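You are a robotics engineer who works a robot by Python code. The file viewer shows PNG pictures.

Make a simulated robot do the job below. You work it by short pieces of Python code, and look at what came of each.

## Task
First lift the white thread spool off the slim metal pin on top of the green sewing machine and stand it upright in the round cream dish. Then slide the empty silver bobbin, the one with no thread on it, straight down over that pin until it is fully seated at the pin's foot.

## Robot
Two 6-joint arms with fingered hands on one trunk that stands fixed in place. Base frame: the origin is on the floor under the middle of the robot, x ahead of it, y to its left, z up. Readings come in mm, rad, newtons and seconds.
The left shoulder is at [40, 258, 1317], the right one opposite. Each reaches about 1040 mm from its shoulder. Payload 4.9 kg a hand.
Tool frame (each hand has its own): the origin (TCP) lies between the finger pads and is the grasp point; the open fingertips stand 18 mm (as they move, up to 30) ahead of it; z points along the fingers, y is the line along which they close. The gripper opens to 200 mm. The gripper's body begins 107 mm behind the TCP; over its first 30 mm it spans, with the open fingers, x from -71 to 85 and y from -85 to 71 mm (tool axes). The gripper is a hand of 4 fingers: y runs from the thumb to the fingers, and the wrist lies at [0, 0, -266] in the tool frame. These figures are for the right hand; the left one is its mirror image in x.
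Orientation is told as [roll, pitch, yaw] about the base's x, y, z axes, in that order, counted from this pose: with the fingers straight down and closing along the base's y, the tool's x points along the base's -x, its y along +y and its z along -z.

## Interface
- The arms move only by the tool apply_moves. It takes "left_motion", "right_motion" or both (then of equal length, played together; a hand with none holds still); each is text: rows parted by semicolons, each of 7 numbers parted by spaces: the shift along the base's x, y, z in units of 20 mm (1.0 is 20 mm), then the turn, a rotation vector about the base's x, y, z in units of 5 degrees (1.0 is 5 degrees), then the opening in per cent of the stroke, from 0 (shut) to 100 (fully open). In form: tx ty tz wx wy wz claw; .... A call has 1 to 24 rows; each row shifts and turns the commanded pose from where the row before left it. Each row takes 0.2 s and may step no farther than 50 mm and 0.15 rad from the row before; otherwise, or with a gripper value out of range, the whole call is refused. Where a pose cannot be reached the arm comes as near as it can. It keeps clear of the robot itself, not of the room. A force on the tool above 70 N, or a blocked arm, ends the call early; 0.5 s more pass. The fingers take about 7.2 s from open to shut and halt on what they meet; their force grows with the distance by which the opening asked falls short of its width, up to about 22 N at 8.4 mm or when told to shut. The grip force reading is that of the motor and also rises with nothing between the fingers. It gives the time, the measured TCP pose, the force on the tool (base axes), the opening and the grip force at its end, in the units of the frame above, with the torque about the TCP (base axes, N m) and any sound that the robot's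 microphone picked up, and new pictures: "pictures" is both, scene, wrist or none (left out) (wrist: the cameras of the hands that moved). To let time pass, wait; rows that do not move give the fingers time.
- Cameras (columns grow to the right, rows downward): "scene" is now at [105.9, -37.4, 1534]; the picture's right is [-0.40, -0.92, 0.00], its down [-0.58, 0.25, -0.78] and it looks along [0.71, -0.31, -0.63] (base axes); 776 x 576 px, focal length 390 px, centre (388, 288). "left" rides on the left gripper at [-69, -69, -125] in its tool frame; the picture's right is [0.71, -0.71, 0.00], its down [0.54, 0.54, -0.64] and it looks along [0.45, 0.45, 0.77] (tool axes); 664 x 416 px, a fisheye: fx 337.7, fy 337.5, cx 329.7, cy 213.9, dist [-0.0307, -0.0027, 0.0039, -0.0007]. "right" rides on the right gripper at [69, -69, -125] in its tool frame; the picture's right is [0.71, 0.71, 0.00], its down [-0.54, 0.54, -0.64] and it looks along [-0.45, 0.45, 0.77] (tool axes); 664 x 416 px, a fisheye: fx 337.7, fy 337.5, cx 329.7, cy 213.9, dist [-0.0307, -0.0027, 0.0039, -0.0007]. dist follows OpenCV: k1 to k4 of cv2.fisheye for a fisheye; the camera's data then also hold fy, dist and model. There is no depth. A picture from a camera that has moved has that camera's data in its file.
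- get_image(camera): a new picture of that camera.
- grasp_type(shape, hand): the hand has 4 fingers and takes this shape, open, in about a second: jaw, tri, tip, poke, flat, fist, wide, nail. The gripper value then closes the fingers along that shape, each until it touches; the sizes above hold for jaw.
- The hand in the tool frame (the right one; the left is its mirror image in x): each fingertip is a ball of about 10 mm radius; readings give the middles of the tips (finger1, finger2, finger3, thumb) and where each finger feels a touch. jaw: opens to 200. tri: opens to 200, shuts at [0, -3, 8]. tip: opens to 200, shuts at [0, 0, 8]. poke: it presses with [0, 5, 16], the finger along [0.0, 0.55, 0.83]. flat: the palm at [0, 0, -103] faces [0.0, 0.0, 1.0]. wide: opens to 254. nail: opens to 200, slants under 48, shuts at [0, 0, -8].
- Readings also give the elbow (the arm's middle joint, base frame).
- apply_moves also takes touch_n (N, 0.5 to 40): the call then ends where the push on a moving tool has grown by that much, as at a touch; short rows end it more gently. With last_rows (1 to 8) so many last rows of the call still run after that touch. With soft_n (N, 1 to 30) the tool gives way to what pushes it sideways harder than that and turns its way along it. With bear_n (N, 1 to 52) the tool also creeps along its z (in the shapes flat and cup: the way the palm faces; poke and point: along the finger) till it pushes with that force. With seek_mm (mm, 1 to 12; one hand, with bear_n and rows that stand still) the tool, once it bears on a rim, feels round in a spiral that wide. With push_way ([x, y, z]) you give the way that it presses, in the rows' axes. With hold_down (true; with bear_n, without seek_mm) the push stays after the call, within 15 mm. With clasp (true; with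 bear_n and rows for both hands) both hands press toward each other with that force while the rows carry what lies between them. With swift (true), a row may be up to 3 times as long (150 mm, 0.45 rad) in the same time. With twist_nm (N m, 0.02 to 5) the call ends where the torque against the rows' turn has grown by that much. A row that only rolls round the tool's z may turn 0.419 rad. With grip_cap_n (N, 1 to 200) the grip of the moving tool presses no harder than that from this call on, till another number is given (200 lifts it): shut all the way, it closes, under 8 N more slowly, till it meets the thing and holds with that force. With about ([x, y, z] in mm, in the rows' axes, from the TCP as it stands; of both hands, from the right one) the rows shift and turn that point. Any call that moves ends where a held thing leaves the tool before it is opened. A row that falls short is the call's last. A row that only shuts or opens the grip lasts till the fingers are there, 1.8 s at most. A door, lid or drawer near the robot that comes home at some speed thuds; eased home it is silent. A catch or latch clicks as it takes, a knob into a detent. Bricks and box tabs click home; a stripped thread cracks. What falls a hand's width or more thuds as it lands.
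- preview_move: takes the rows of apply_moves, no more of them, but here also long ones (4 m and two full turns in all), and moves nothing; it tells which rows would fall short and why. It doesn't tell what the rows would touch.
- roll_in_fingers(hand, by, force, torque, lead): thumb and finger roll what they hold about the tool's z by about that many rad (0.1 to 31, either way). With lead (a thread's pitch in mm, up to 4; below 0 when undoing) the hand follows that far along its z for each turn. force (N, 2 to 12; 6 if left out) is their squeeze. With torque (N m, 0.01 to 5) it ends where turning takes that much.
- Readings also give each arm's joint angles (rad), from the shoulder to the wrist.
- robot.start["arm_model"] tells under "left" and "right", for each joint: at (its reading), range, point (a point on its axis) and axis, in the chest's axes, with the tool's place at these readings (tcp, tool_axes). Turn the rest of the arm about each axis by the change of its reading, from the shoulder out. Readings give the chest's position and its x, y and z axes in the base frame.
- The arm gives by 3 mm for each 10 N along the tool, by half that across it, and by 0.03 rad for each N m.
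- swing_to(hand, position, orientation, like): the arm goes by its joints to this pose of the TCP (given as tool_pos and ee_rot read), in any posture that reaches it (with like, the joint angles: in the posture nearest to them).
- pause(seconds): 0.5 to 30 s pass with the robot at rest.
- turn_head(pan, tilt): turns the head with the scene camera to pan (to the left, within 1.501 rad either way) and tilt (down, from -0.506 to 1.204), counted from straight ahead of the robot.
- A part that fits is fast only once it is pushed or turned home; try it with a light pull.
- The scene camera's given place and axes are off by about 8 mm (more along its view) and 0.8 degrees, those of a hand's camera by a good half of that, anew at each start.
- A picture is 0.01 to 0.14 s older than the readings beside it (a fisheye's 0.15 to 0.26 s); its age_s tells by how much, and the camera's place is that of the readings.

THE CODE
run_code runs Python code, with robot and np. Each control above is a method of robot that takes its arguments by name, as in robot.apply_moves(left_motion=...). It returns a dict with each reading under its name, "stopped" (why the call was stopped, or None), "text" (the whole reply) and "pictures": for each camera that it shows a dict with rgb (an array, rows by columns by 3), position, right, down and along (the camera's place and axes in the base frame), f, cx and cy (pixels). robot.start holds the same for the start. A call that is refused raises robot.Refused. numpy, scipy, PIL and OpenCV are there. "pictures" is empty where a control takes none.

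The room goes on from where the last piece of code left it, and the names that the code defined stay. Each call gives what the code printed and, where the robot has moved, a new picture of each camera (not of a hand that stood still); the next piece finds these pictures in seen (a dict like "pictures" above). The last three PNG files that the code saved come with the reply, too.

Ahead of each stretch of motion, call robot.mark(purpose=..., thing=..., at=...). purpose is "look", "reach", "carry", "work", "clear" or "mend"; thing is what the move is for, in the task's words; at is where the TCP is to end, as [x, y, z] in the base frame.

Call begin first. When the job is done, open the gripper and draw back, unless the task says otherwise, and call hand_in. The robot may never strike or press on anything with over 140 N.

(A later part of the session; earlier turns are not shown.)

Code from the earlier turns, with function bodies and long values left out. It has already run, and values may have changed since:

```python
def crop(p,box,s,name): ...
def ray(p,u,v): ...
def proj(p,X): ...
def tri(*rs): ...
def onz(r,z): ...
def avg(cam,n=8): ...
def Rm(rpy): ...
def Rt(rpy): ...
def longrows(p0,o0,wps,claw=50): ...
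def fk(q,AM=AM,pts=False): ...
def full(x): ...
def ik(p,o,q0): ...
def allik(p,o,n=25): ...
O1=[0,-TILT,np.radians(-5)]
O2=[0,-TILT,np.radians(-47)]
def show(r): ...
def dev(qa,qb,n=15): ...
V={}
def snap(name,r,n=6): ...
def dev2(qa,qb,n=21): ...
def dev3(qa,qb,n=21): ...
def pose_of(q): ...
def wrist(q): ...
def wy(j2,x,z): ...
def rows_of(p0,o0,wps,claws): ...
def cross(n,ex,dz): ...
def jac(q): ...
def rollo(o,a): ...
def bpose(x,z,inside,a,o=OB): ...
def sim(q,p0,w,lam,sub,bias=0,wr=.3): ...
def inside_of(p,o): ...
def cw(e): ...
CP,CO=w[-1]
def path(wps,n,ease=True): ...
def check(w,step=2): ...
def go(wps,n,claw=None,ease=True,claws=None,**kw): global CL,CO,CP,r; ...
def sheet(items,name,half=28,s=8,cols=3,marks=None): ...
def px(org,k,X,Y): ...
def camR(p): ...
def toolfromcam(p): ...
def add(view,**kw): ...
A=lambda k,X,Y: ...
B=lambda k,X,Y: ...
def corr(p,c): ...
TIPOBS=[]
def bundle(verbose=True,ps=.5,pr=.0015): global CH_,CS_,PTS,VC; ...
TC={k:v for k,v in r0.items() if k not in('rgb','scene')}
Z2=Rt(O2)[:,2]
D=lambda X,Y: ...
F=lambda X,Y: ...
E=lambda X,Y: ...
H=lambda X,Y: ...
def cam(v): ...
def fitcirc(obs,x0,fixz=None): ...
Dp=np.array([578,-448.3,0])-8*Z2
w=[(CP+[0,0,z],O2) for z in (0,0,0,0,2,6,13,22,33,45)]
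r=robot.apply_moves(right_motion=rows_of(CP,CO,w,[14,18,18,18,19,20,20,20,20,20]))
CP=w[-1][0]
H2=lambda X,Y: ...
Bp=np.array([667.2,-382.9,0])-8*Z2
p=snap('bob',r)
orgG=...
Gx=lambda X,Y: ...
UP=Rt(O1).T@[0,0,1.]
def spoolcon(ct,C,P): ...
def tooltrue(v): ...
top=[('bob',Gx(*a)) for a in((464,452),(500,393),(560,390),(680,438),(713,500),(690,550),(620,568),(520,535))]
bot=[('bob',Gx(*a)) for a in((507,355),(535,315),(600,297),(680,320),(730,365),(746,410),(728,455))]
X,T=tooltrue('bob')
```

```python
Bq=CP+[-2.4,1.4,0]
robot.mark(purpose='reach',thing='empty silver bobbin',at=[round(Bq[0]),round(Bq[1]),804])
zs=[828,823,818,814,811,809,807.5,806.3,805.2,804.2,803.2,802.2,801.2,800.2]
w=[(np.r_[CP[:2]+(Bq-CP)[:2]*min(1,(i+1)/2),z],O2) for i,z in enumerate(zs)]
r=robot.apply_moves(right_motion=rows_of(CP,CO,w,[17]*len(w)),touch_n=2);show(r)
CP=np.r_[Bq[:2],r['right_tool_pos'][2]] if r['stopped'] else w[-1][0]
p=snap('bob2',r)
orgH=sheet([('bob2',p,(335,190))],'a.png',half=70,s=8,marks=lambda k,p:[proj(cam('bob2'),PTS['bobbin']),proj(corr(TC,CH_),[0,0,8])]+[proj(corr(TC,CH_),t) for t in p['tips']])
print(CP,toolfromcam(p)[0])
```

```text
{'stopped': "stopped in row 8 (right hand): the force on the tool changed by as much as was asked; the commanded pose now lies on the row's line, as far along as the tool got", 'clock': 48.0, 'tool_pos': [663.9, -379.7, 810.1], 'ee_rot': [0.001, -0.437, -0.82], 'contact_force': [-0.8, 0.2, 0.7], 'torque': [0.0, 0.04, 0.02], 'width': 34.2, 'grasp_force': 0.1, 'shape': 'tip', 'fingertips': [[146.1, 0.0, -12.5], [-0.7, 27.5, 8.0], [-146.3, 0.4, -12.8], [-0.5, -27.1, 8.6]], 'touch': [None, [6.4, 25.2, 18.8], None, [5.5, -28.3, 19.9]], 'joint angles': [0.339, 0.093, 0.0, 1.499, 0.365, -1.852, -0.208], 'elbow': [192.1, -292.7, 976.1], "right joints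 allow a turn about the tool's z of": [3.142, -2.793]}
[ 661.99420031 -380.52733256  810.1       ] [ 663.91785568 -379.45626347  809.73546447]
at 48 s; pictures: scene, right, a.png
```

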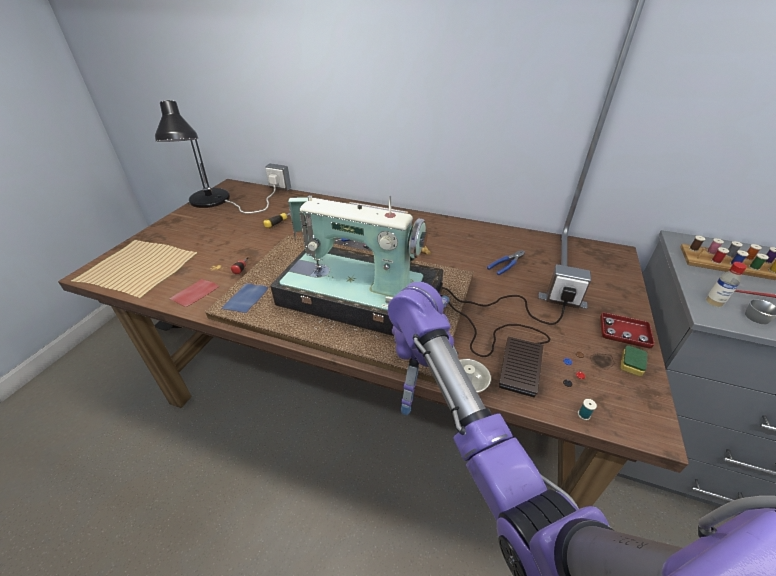

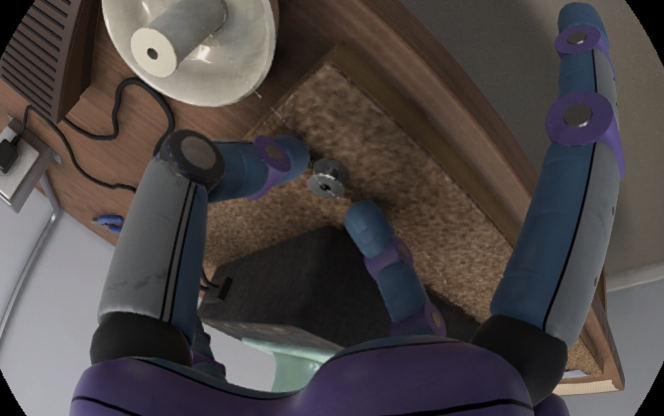

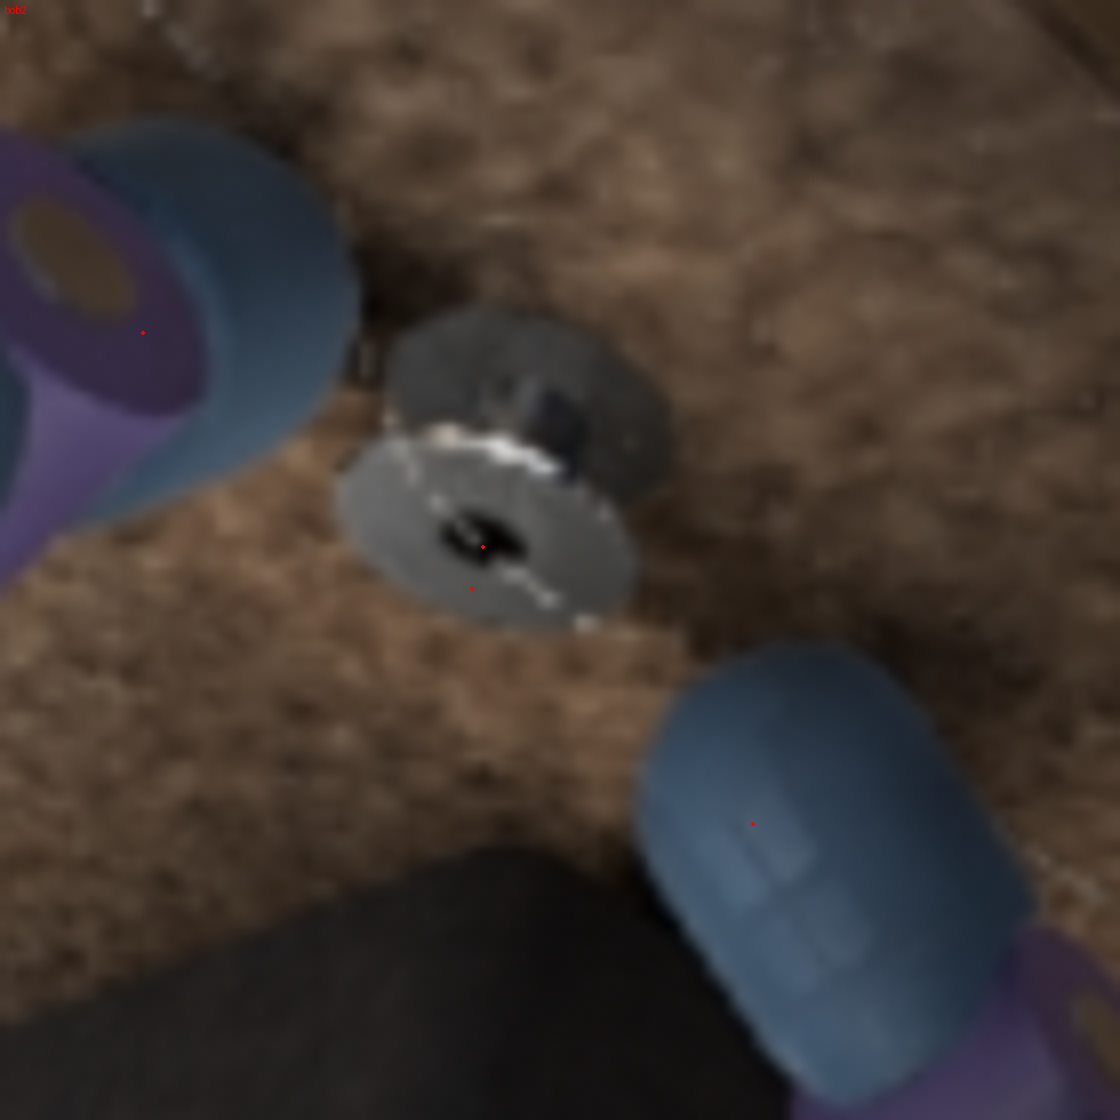

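```python
Hx=lambda X,Y:px(orgH,'bob2',X,Y)
add('bob2',bobbin=Hx(484,537),basecornerlow=Hx(517,846))
def tp_(C,v,ct):
    c=C[v];T=camR(c)@camR(ct).T;return c['position']-T@ct['position'],T
def matcon(ct,C,P):
    X,T=tp_(C,'bob2',ct);zm=(X+T@[5.95,0,19.35])[2]
    return np.array([(P['bobbin'][2]-zm-11.2)/.6,(P['basecornerlow'][2]-zm)/.8])
def readcon(ct,C,P):
    return np.concatenate([(tp_(C,v,ct)[0]-V[v]['tp'])/1.0 for v in C if v!='scene'])
TIPOBS[:]=[spoolcon,matcon,readcon]
s=bundle(ps=.8,pr=.002)
X,T=tooltrue('bob2');print(X,'bobbin - pinch',PTS['bobbin']-(X+T@[0,0,8]),'tool',T.T@(PTS['bobbin']-X))
top=[('bob2',Hx(*a)) for a in((336,495),(370,445),(430,432),(590,490),(637,570),(610,618),(545,632),(400,585))]
print(fitcirc(top,[667,-383,798,10],PTS['bobbin'][2]))
bot=[('bob2',Hx(*a)) for a in((386,375),(420,322),(500,305),(600,338),(660,395),(678,450),(655,497))]
for z in (788,789,790,791): print(fitcirc(bot,[667,-383,z,10],z))
```

```text
hand [ 1.6908e+00 -1.7500e-01 -6.8535e+00 -2.0000e-03  5.4000e-03  3.0000e-03] [0.6106 0.7727 0.8859 0.0019 0.0019 0.0018]
scene [-4.9433e+00 -9.3964e+00 -4.0180e-01 -1.0000e-03 -1.6000e-03  1.8000e-03] [3.2630e+00 4.2735e+00 1.8899e+00 4.3000e-03 3.4000e-03 1.9000e-03]
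rms px 0.2773178995642884
basecorner [ 711.4 -384.7  869.7] [1.8 0.9 2.2]
basecornerlow [ 719.7 -387.   791.4] [1.4 0.6 0.9]
black [ 480.5 -672.8  757.6] [1.3 1.3 1.4]
blackknob [ 938.4 -318.3 1089.9] [1.2 0.8 1. ]
blue [ 533.  -721.2  758.8] [1.3 1.3 1.4]
bobbin [ 665.3 -382.2  800.5] [1.1 0.6 0.7]
dot [ 896.8 -347.6 1086.2] [1.  0.7 0.9]
felt [ 879.  -373.1 1084.4] [1.3 0.8 1.5]
matcorner [ 601.5 -381.   783.1] [1.4 0.6 1.2]
matcorner2 [ 921.6 -682.4  789.6] [2.7 1.6 2.1]
matlow [ 603.  -382.   759.7] [1.4 0.6 1.3]
pintip [ 879.3 -373.1 1133.8] [1.  0.6 0.9]
red [ 486.2 -718.2  758.9] [1.3 1.3 1.4]
spooltop [ 877.7 -373.5 1128.7] [1.1 0.6 0.9]
  big sg pintip [ 0.1 -1.1]
  big sg spooltop [-0.1  0.8]
  big scene matlow [-0.1 -1.1]
[ 664.1876062  -379.58080994  810.0507163 ] bobbin - pinch [-1.22218315 -0.16555501 -2.34309641] tool [ 1.63955033 -1.00779478  9.8186438 ]
(array([ 664.9, -382. ,  800.5,   10. ]), np.float64(0.08))
(array([ 667.4, -383. ,  788. ,   10.4]), np.float64(0.32))
(array([ 666.2, -382.6,  789. ,   10.3]), np.float64(0.32))
(array([ 664.9, -382.2,  790. ,   10.2]), np.float64(0.32))
(array([ 663.6, -381.8,  791. ,   10.1]), np.float64(0.32))
at 48 s; pictures: none, as the robot has not moved
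```

```python
robot.mark(purpose='reach',thing='empty silver bobbin',at=[663,-380,809])
w=[(CP+[-1.2,-.1,0],O2)]*5
r=robot.apply_moves(right_motion=rows_of(CP,CO,w,[15,0,0,0,0]),bear_n=3,push_way=[0,0,-1],grip_cap_n=8);show(r);print(r['text'].split('head pan')[1])
CP=np.r_[w[-1][0][:2],r['right_tool_pos'][2]]
p=snap('bob3',r)
orgI=sheet([('bob3',p,(335,190))],'a.png',half=70,s=8,marks=lambda k,p:[proj(corr(TC,CH_),[0,0,8])]+[proj(corr(TC,CH_),t) for t in p['tips']])
print(CP,toolfromcam(p)[0])
```

```text
{'stopped': None, 'clock': 50.1, 'tool_pos': [661.6, -380.7, 807.4], 'ee_rot': [0.0, -0.438, -0.819], 'contact_force': [-1.0, -0.4, 2.7], 'mean force': [-0.64, -0.17, 2.54], 'torque': [-0.02, 0.06, 0.01], 'width': 27.9, 'grasp_force': 8.4, 'shape': 'tip', 'fingertips': [[120.4, 0.0, 3.9], [0.7, 18.1, 5.5], [-120.8, 0.4, 3.7], [0.6, -19.3, 5.5]], 'touch': [None, [-0.7, 9.4, 6.7], None, [4.4, -17.1, 13.8]], 'joint angles': [0.333, 0.093, 0.0, 1.501, 0.363, -1.848, -0.208], 'elbow': [192.8, -294.7, 977.3], "right joints allow a turn about the tool's z of": [3.142, -2.793]}
, tilt: [-0.41, 0.684]
stops so far: 1
[ 660.79420031 -380.62733256  807.4       ] [ 661.35636537 -379.95757377  807.79700001]
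at 50 s; pictures: scene, right, a.png
```

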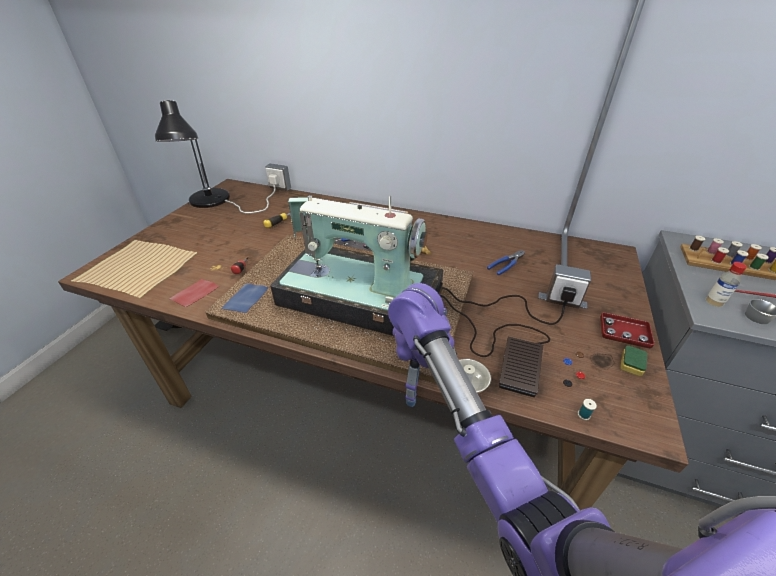

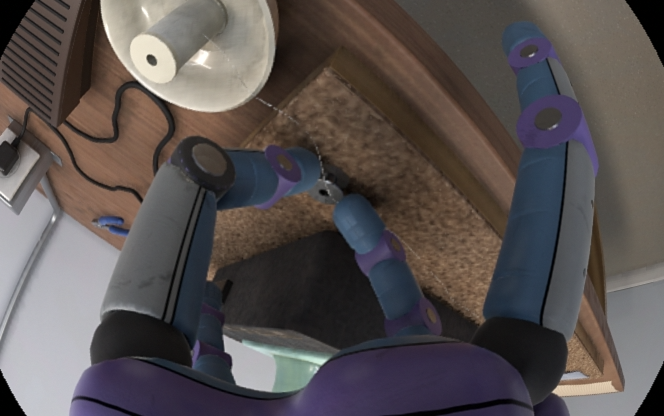

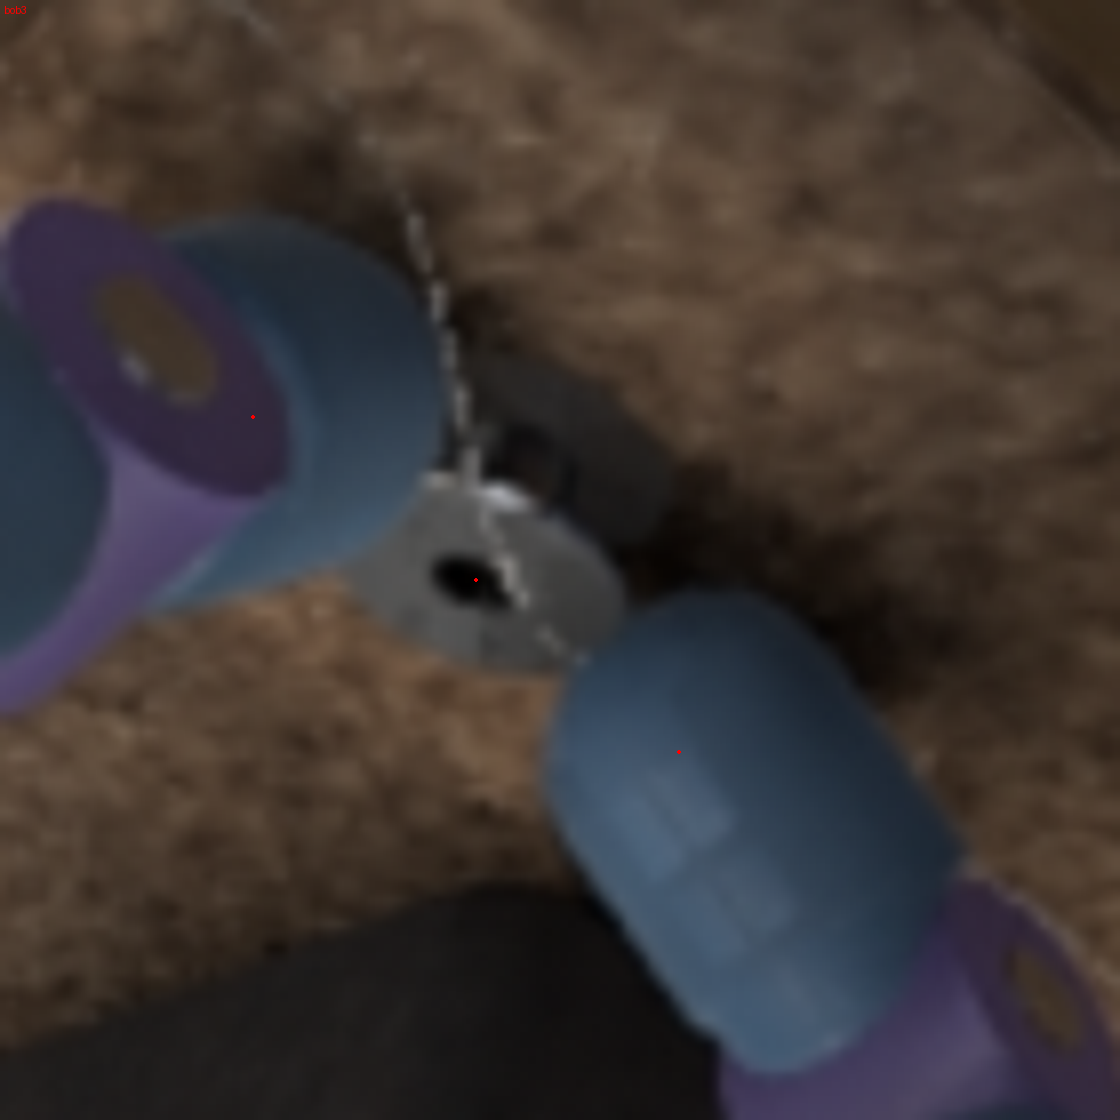

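```python
CL=0
robot.mark(purpose='carry',thing='empty silver bobbin',at=[876,-373,1104])
w=[(CP+[0,0,z],O2) for z in (2,6,12,20,28,36)]
r=robot.apply_moves(right_motion=rows_of(CP,CO,w,[0]*6));show(r)
CP=w[-1][0]
p=snap('bob4',r)
orgJ=sheet([('bob4',p,(335,190))],'a.png',half=70,s=8,marks=lambda k,p:[proj(corr(TC,CH_),[0,0,8])]+[proj(corr(TC,CH_),t) for t in p['tips']])
print(CP,toolfromcam(p)[0])
```

```text
{'stopped': 'stopped in row 6 (right hand): the held thing left the tool; the commanded pose is now the measured one', 'clock': 51.8, 'tool_pos': [663.4, -380.5, 839.5], 'ee_rot': [0.001, -0.438, -0.819], 'contact_force': [0.8, -0.2, 0.1], 'torque': [0.0, 0.03, 0.01], 'width': 15.6, 'grasp_force': 0.0, 'shape': 'tip', 'fingertips': [[143.7, -0.6, -10.2], [-0.9, 16.6, 8.6], [-143.6, -0.6, -10.5], [-0.5, -17.1, 7.6]], 'joint angles': [0.353, 0.098, 0.0, 1.553, 0.417, -1.944, -0.178], 'elbow': [197.9, -295.6, 980.0], "right joints allow a turn about the tool's z of": [3.142, -2.793]}
[ 660.79420031 -380.62733256  843.4       ] [ 662.52413391 -379.44328625  840.0950421 ]
at 52 s; pictures: scene, right, a.png
```

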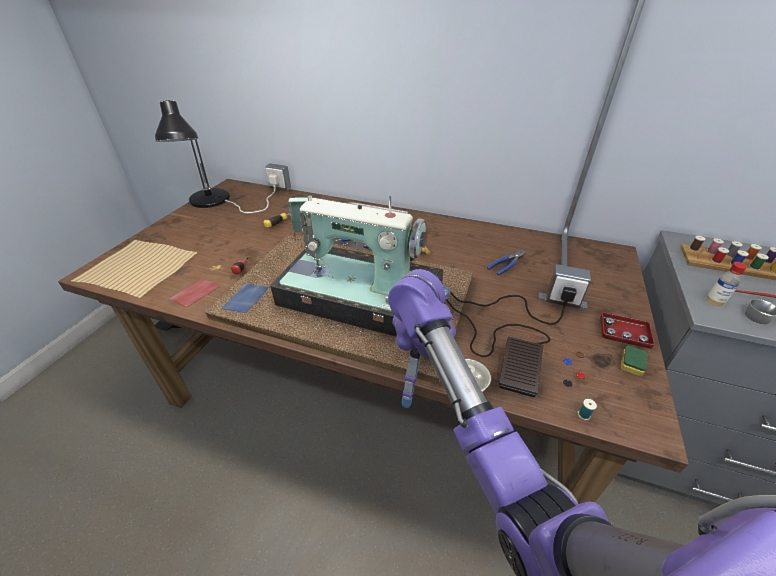

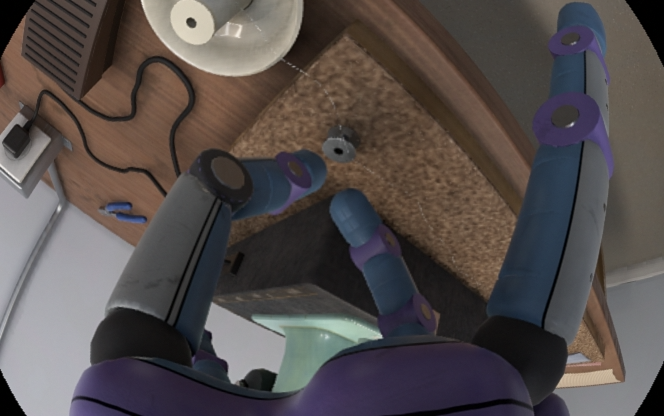

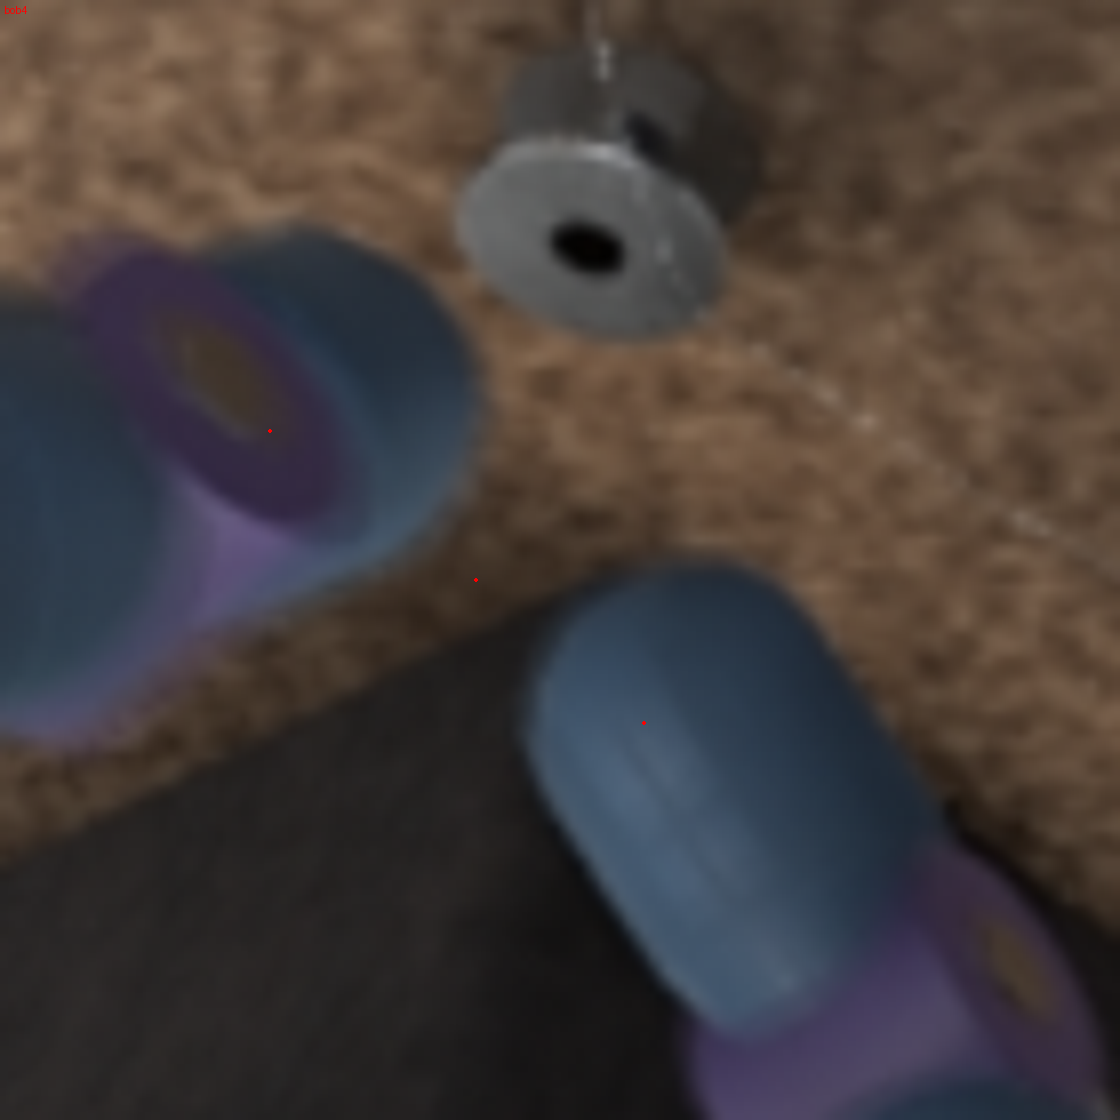

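```python
J=lambda X,Y:px(orgJ,'bob4',X,Y)
print('bobbin now',onz(ray(cam('bob4'),*J(588,247)),800.8))
print('base front',onz(ray(cam('scene'),271,286),869.7),onz(ray(cam('scene'),422,323),869.7))
CP=np.array([663,-380,839.7]);CL=5
robot.mark(purpose='mend',thing='empty silver bobbin',at=[652,-368,880])
go([([652,-368,880],O2)],5,claw=30)
r=robot.grasp_type(shape='nail',hand='right');show(r);CL=100
```

```text
bobbin now [ 667.5 -383.9  800.8]
base front [1005.6  -71.8  869.7] [ 710.5 -384.6  869.7]
{'stopped': None, 'clock': 53.7, 'tool_pos': [652.5, -366.7, 881.0], 'ee_rot': [0.001, -0.439, -0.818], 'contact_force': [-0.5, 0.9, 0.8], 'torque': [0.0, 0.0, 0.0], 'width': 58.7, 'grasp_force': 0.1, 'shape': 'tip', 'fingertips': [[145.7, 0.5, -13.2], [-0.1, 38.0, 8.2], [-146.5, -0.3, -12.8], [0.5, -39.2, 8.2]], 'joint angles': [0.358, 0.075, 0.0, 1.656, 0.475, -2.1, -0.119], 'elbow': [199.4, -289.6, 978.0], "right joints allow a turn about the tool's z of": [3.142, -2.793]}
{'stopped': None, 'clock': 54.6, 'tool_pos': [652.4, -366.7, 880.8], 'ee_rot': [0.002, -0.436, -0.818], 'contact_force': [0.5, -0.8, 0.3], 'torque': [-0.03, 0.02, 0.01], 'width': 187.6, 'grasp_force': 0.0, 'shape': 'nail', 'fingertips': [[145.7, 0.5, -13.2], [-0.1, 107.7, 9.6], [-146.5, -0.3, -12.8], [-0.6, -107.1, 8.3]], 'joint angles': [0.358, 0.075, 0.0, 1.656, 0.476, -2.1, -0.119], 'elbow': [199.4, -289.6, 978.0]}
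at 55 s; pictures: scene, right
```

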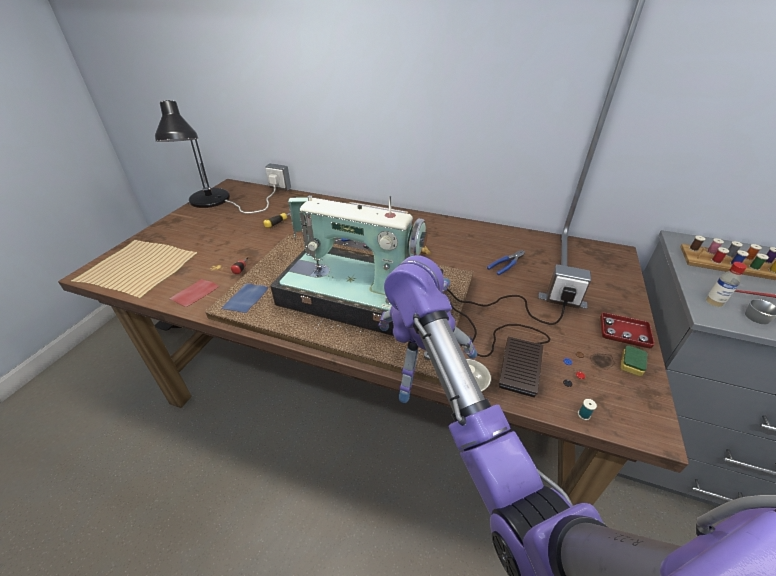

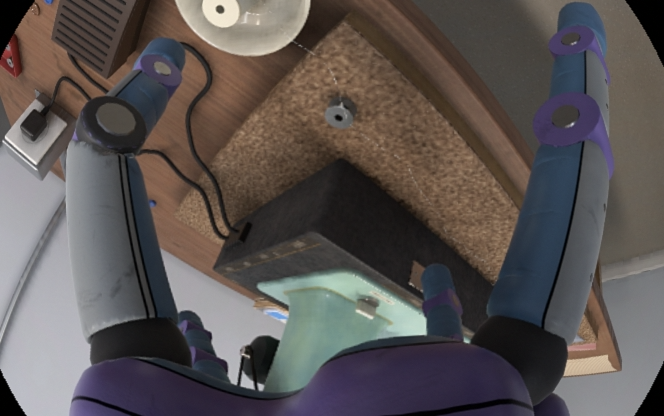

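```python
snap('nail0',r)
Bn=np.array([667.3,-383.7,0])+4*Z2
robot.mark(purpose='reach',thing='empty silver bobbin',at=[round(Bn[0]),round(Bn[1]),796])
go([([Bn[0]-1,Bn[1]-1,835],O2)],24,claw=16,claws=list(np.linspace(88,16,22))+[16,16])
if abs(r['right_width']-32)>4: r=robot.apply_moves(right_motion='0 0 0 0 0 0 16');show(r)
p=snap('nail1',r)
orgK=sheet([('nail1',p,(325,195))],'a.png',half=90,s=6,marks=lambda k,p:[proj(corr(TC,CH_),t) for t in p['tips']])
print(CP,toolfromcam(p)[0])
```

```text
{'stopped': None, 'clock': 61.1, 'tool_pos': [667.1, -384.8, 835.8], 'ee_rot': [0.002, -0.436, -0.818], 'contact_force': [0.6, -0.2, 0.2], 'torque': [-0.01, 0.02, 0.03], 'width': 34.1, 'grasp_force': 0.4, 'shape': 'nail', 'fingertips': [[143.9, -0.4, -12.0], [0.0, 24.5, -9.3], [-140.9, 0.0, -9.1], [0.2, -25.0, -8.2]], 'joint angles': [0.361, 0.106, 0.0, 1.529, 0.415, -1.922, -0.187], 'elbow': [203.2, -296.7, 982.3], "right joints allow a turn about the tool's z of": [3.142, -2.793]}
[ 667.45289985 -385.93633372  835.        ] [ 667.93268338 -385.37097747  834.27487718]
at 61 s; pictures: scene, right, a.png
```

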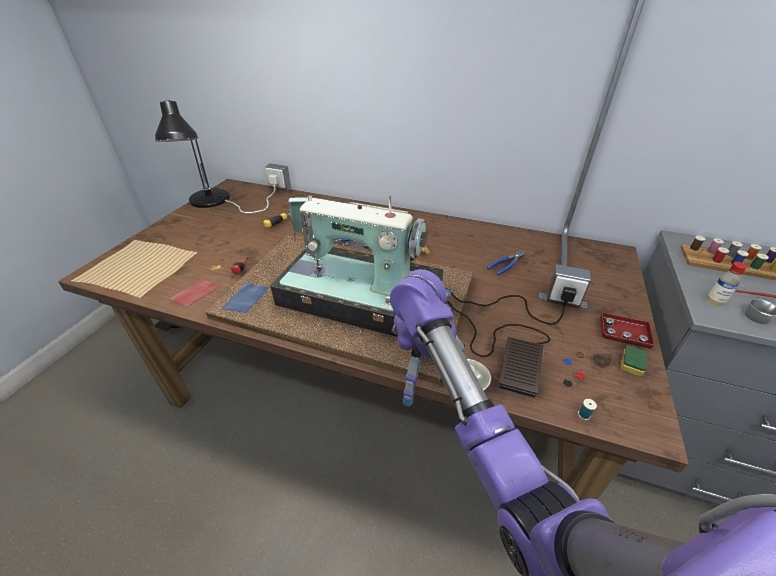

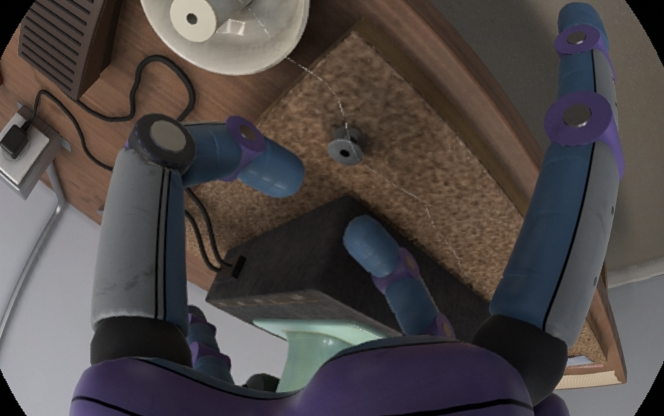

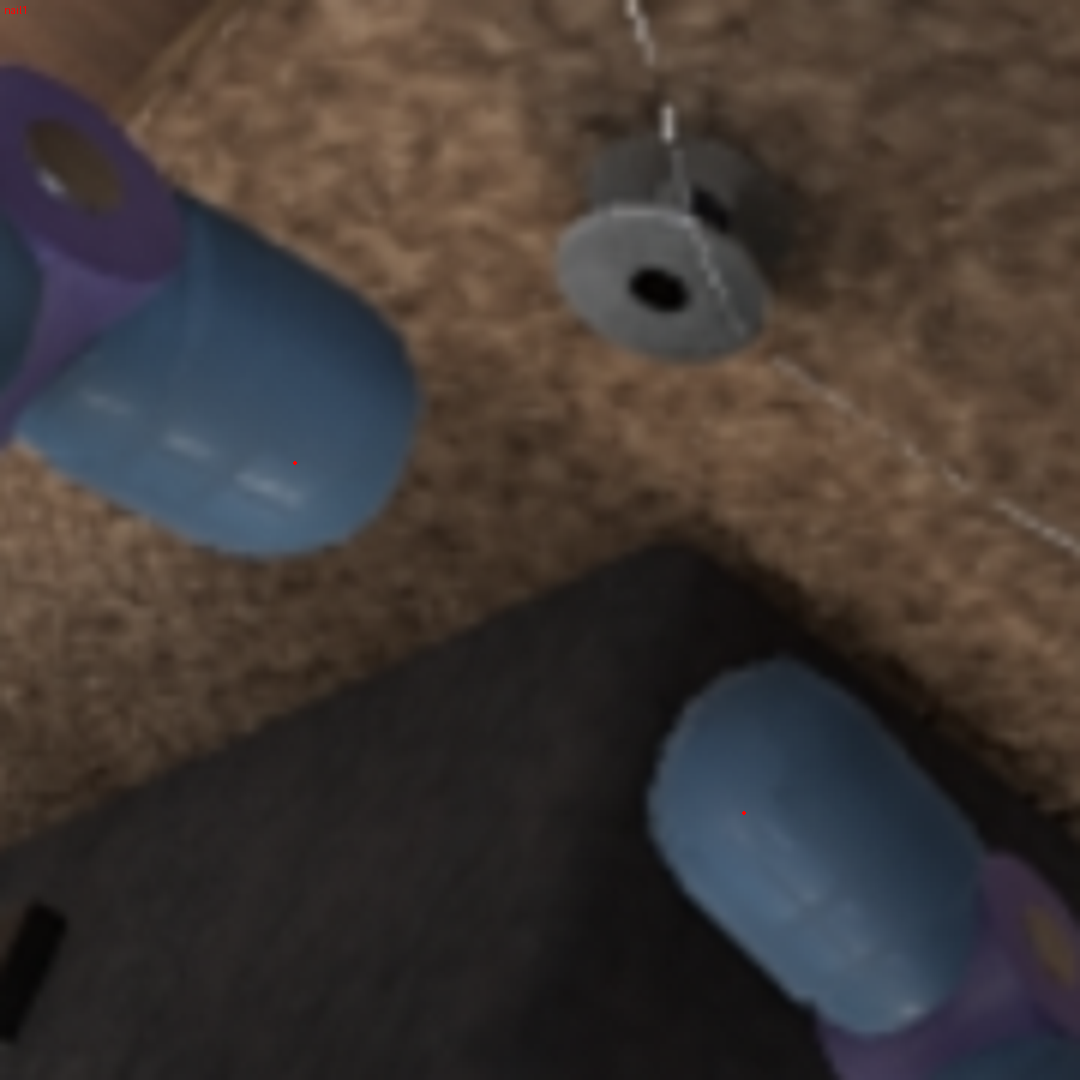

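```python
K=lambda X,Y:px(orgK,'nail1',X,Y)
b=onz(ray(cam('nail1'),*K(659,290)),800.6);X,T=tooltrue('nail1');d=b-(X+T@[0,0,-6]);print(b,X,d)
Bq=CP+[d[0],d[1],0]
robot.mark(purpose='reach',thing='empty silver bobbin',at=[round(Bq[0]),round(Bq[1]),795])
zs=[830,825,820,815,810,806,803,801,799.5,798.3,797.2,796.2,795.2,794.2,793.2,792.2,791.2,790.2,789.2]
w=[(np.r_[CP[:2]+(Bq-CP)[:2]*min(1,(i+1)/2),z],O2) for i,z in enumerate(zs)]
r=robot.apply_moves(right_motion=rows_of(CP,CO,w,[16]*len(w)),touch_n=2);show(r)
CP=np.r_[Bq[:2],r['right_tool_pos'][2]] if r['stopped'] else w[-1][0]
p=snap('nail2',r)
orgL=sheet([('nail2',p,(325,205))],'a.png',half=70,s=8,marks=lambda k,p:[proj(corr(TC,CH_),[0,0,-6])]+[proj(corr(TC,CH_),t) for t in p['tips']])
print(CP,toolfromcam(p)[0])
```

```text
[ 667.8 -384.4  800.6] [ 667.93938205 -385.37290122  834.27054407] [  1.60847732  -0.88262825 -39.10211824]
{'stopped': "stopped in row 16 (right hand): the force on the tool changed by as much as was asked; the commanded pose now lies on the row's line, as far along as the tool got", 'clock': 64.9, 'tool_pos': [668.3, -386.7, 794.4], 'ee_rot': [0.002, -0.436, -0.818], 'contact_force': [-0.7, -0.9, -0.5], 'torque': [0.04, -0.01, -0.01], 'width': 32.0, 'grasp_force': 0.0, 'shape': 'nail', 'fingertips': [[146.2, -0.3, -12.4], [-0.2, 24.9, -7.7], [-146.7, -0.3, -13.2], [0.8, -25.5, -7.8]], 'joint angles': [0.346, 0.103, 0.0, 1.445, 0.346, -1.791, -0.229], 'elbow': [198.2, -295.9, 977.2], "right joints allow a turn about the tool's z of": [3.142, -2.793]}
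[ 669.06137716 -386.81896197  794.4       ] [ 668.97615656 -386.03093867  793.16980977]
at 65 s; pictures: scene, right, a.png
```

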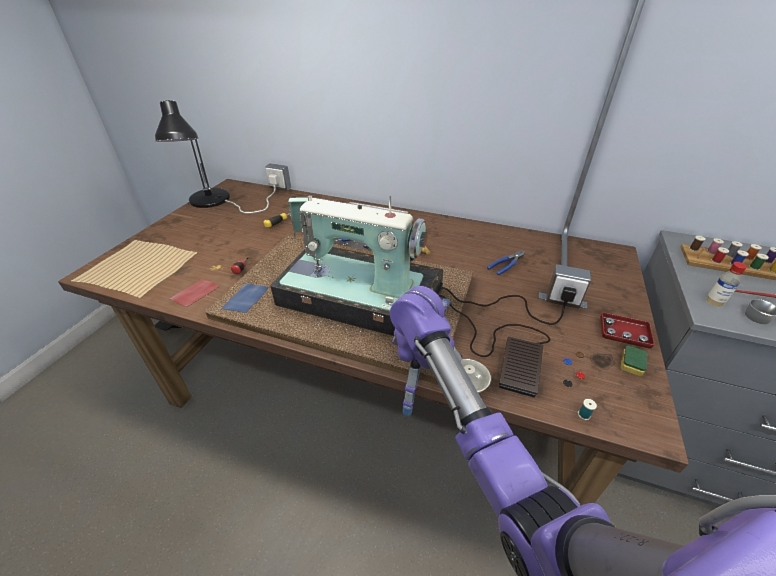

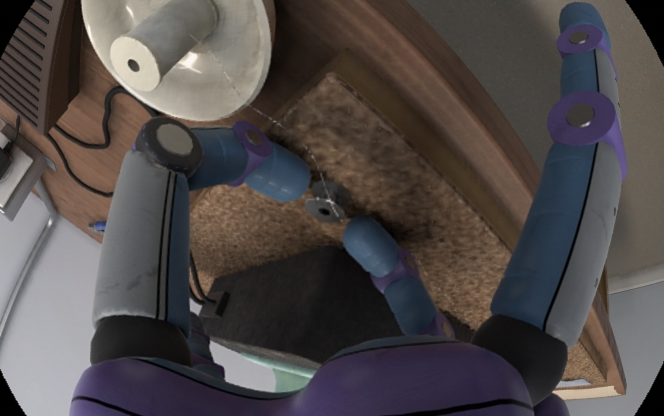

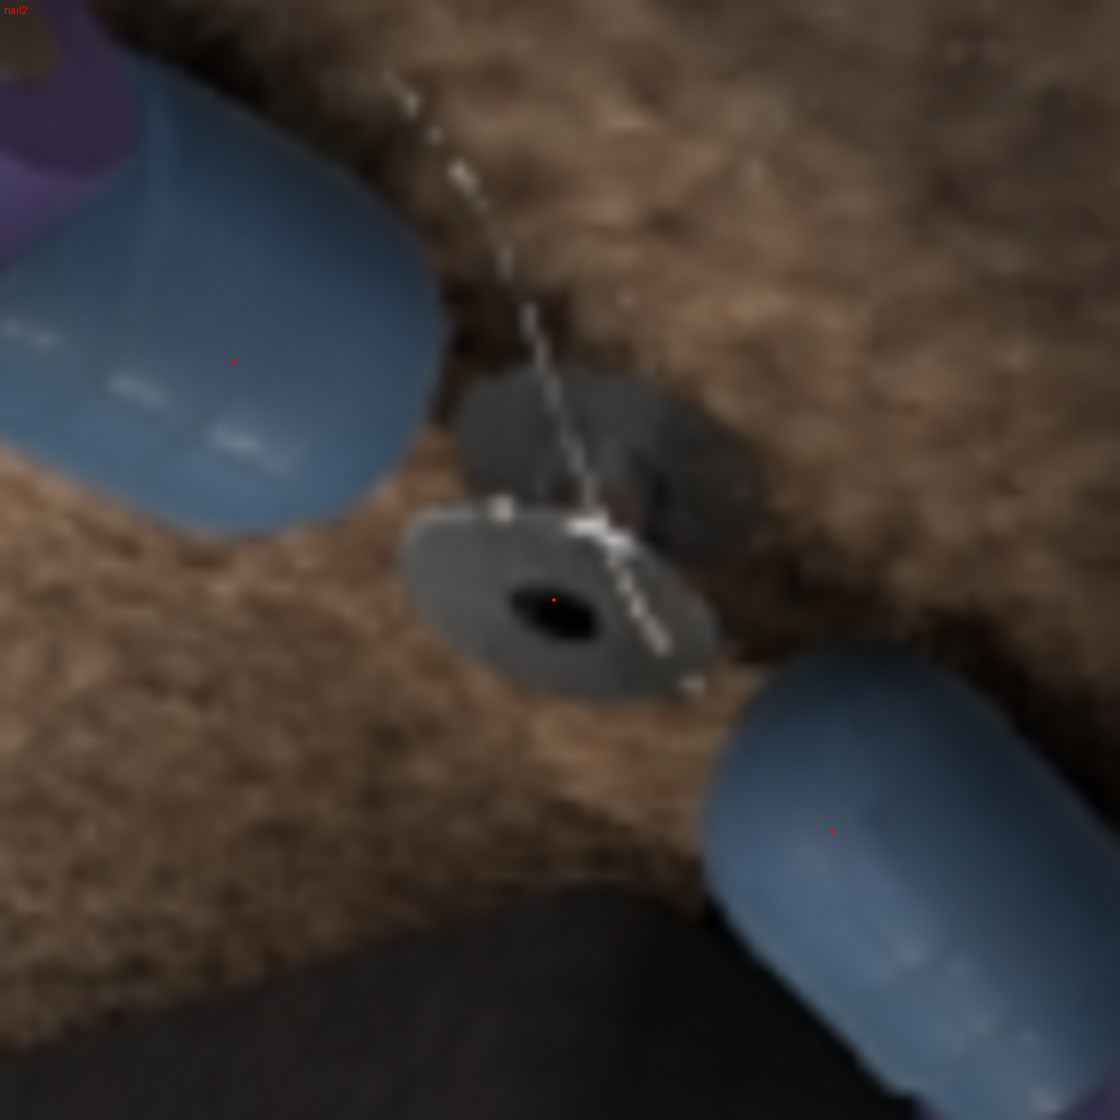

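```python
L=lambda X,Y:px(orgL,'nail2',X,Y)
robot.mark(purpose='reach',thing='empty silver bobbin',at=[669,-387,793])
w=[(CP,O2)]*5
r=robot.apply_moves(right_motion=rows_of(CP,CO,w,[16,0,0,0,0]),bear_n=3,push_way=[0,0,-1],grip_cap_n=5);show(r);print(r['text'].split('head pan')[1])
CP=np.r_[CP[:2],r['right_tool_pos'][2]];CL=0
p=snap('nail3',r)
orgM=sheet([('nail3',p,(325,205))],'a.png',half=70,s=8,marks=lambda k,p:[proj(corr(TC,CH_),[0,0,-6])]+[proj(corr(TC,CH_),t) for t in p['tips']])
print(CP,toolfromcam(p)[0])
```

```text
{'stopped': None, 'clock': 67.0, 'tool_pos': [669.4, -385.4, 792.9], 'ee_rot': [0.002, -0.436, -0.818], 'contact_force': [0.1, -1.3, 3.0], 'mean force': [0.24, -0.15, 2.68], 'torque': [0.04, 0.02, 0.0], 'width': 17.1, 'grasp_force': 4.7, 'shape': 'nail', 'fingertips': [[124.4, -0.6, 1.1], [-0.5, 18.5, -7.9], [-124.9, -0.1, 1.7], [-0.4, -17.3, -8.8]], 'touch': [None, [0.0, 11.7, -5.9], None, [0.2, -10.5, -6.0]], 'joint angles': [0.344, 0.103, 0.0, 1.445, 0.344, -1.787, -0.229], 'elbow': [197.1, -295.0, 978.9], "right joints allow a turn about the tool's z of": [3.142, -2.793]}
, tilt: [-0.41, 0.684]
stops so far: 1
[ 669.06137716 -386.81896197  792.9       ] [ 668.99063532 -385.9557011   791.39325629]
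at 68 s; pictures: scene, right, a.png
```

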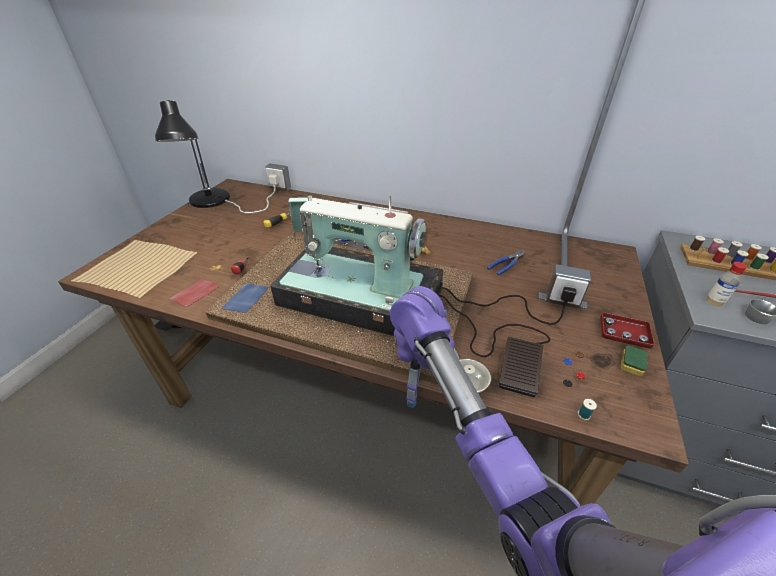

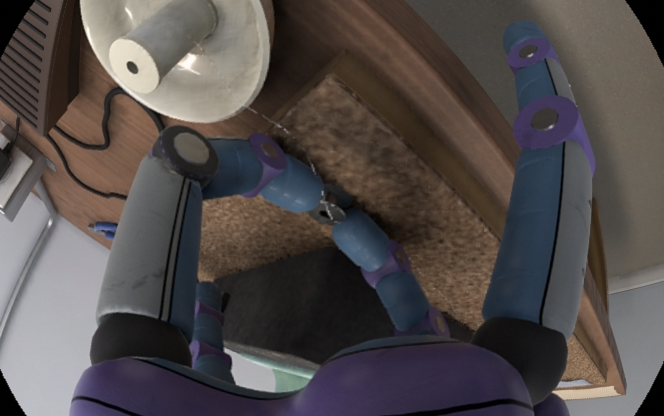

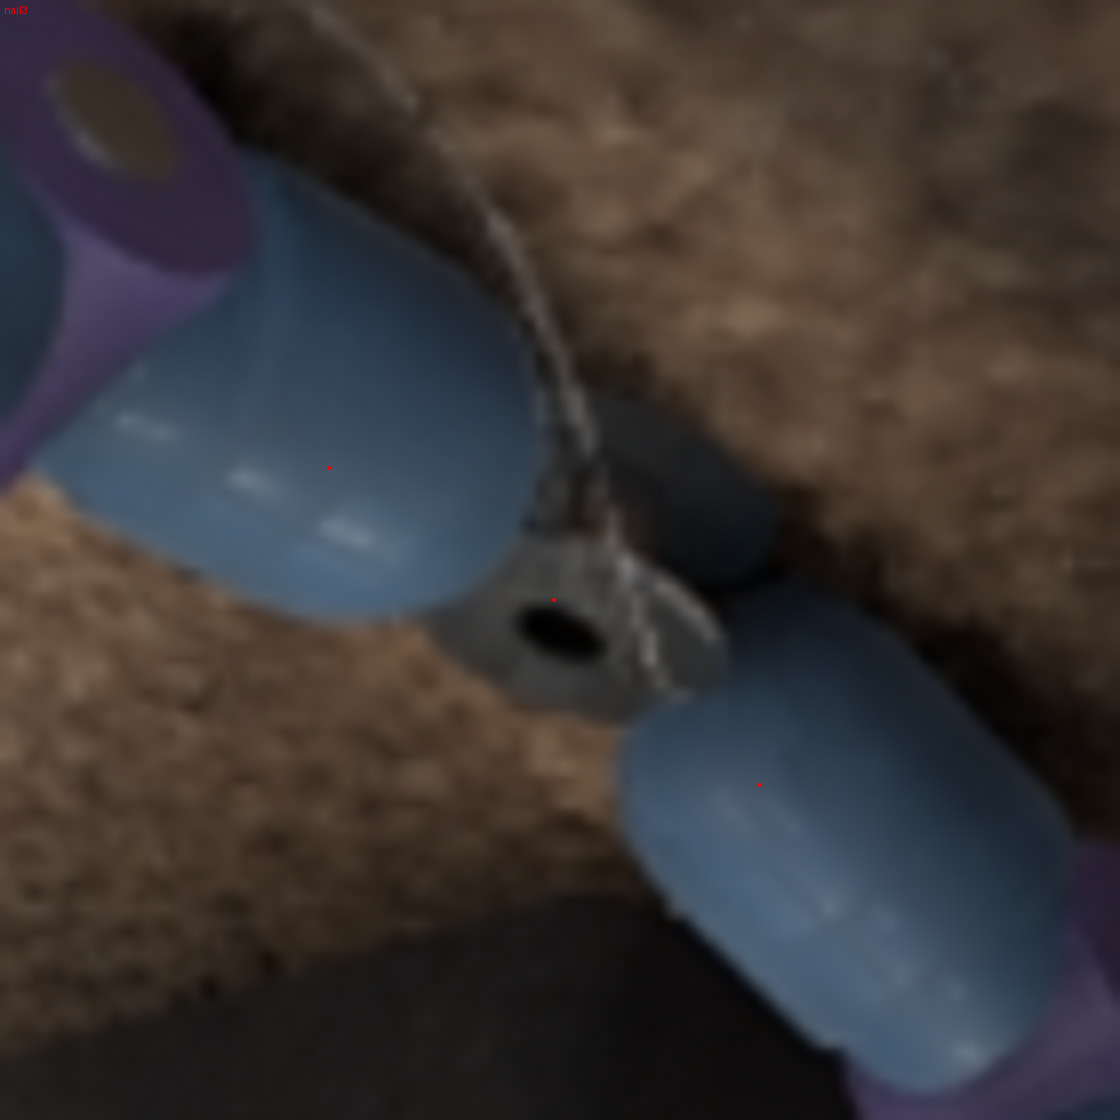

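```python
robot.mark(purpose='carry',thing='empty silver bobbin',at=[882,-373,1090])
w=[(CP+[0,0,z],O2) for z in (2,6,12,19,25)]
r=robot.apply_moves(right_motion=rows_of(CP,CO,w,[0]*5));show(r)
CP=w[-1][0]
p=snap('nail4',r)
orgN=sheet([('nail4',p,(325,205))],'a.png',half=70,s=8,marks=lambda k,p:[proj(corr(TC,CH_),[0,0,-6])]+[proj(corr(TC,CH_),t) for t in p['tips']])
print(CP,toolfromcam(p)[0])
```

```text
{'stopped': None, 'clock': 69.7, 'tool_pos': [668.5, -387.4, 815.9], 'ee_rot': [0.002, -0.436, -0.818], 'contact_force': [0.1, 0.4, 0.2], 'torque': [0.01, 0.02, 0.0], 'width': 16.0, 'grasp_force': 3.1, 'shape': 'nail', 'fingertips': [[129.9, 0.5, -1.2], [-0.5, 18.5, -7.9], [-131.2, 0.2, -1.5], [0.1, -17.2, -7.7]], 'touch': [None, [-0.6, 9.7, -7.4], None, [-0.5, -9.7, -7.3]], 'joint angles': [0.356, 0.106, 0.0, 1.489, 0.384, -1.861, -0.208], 'elbow': [198.5, -297.0, 977.8], "right joints allow a turn about the tool's z of": [3.142, -2.793]}
[ 669.06137716 -386.81896197  817.9       ] [ 668.90685071 -385.72417122  815.3699635 ]
at 70 s; pictures: scene, right, a.png
```

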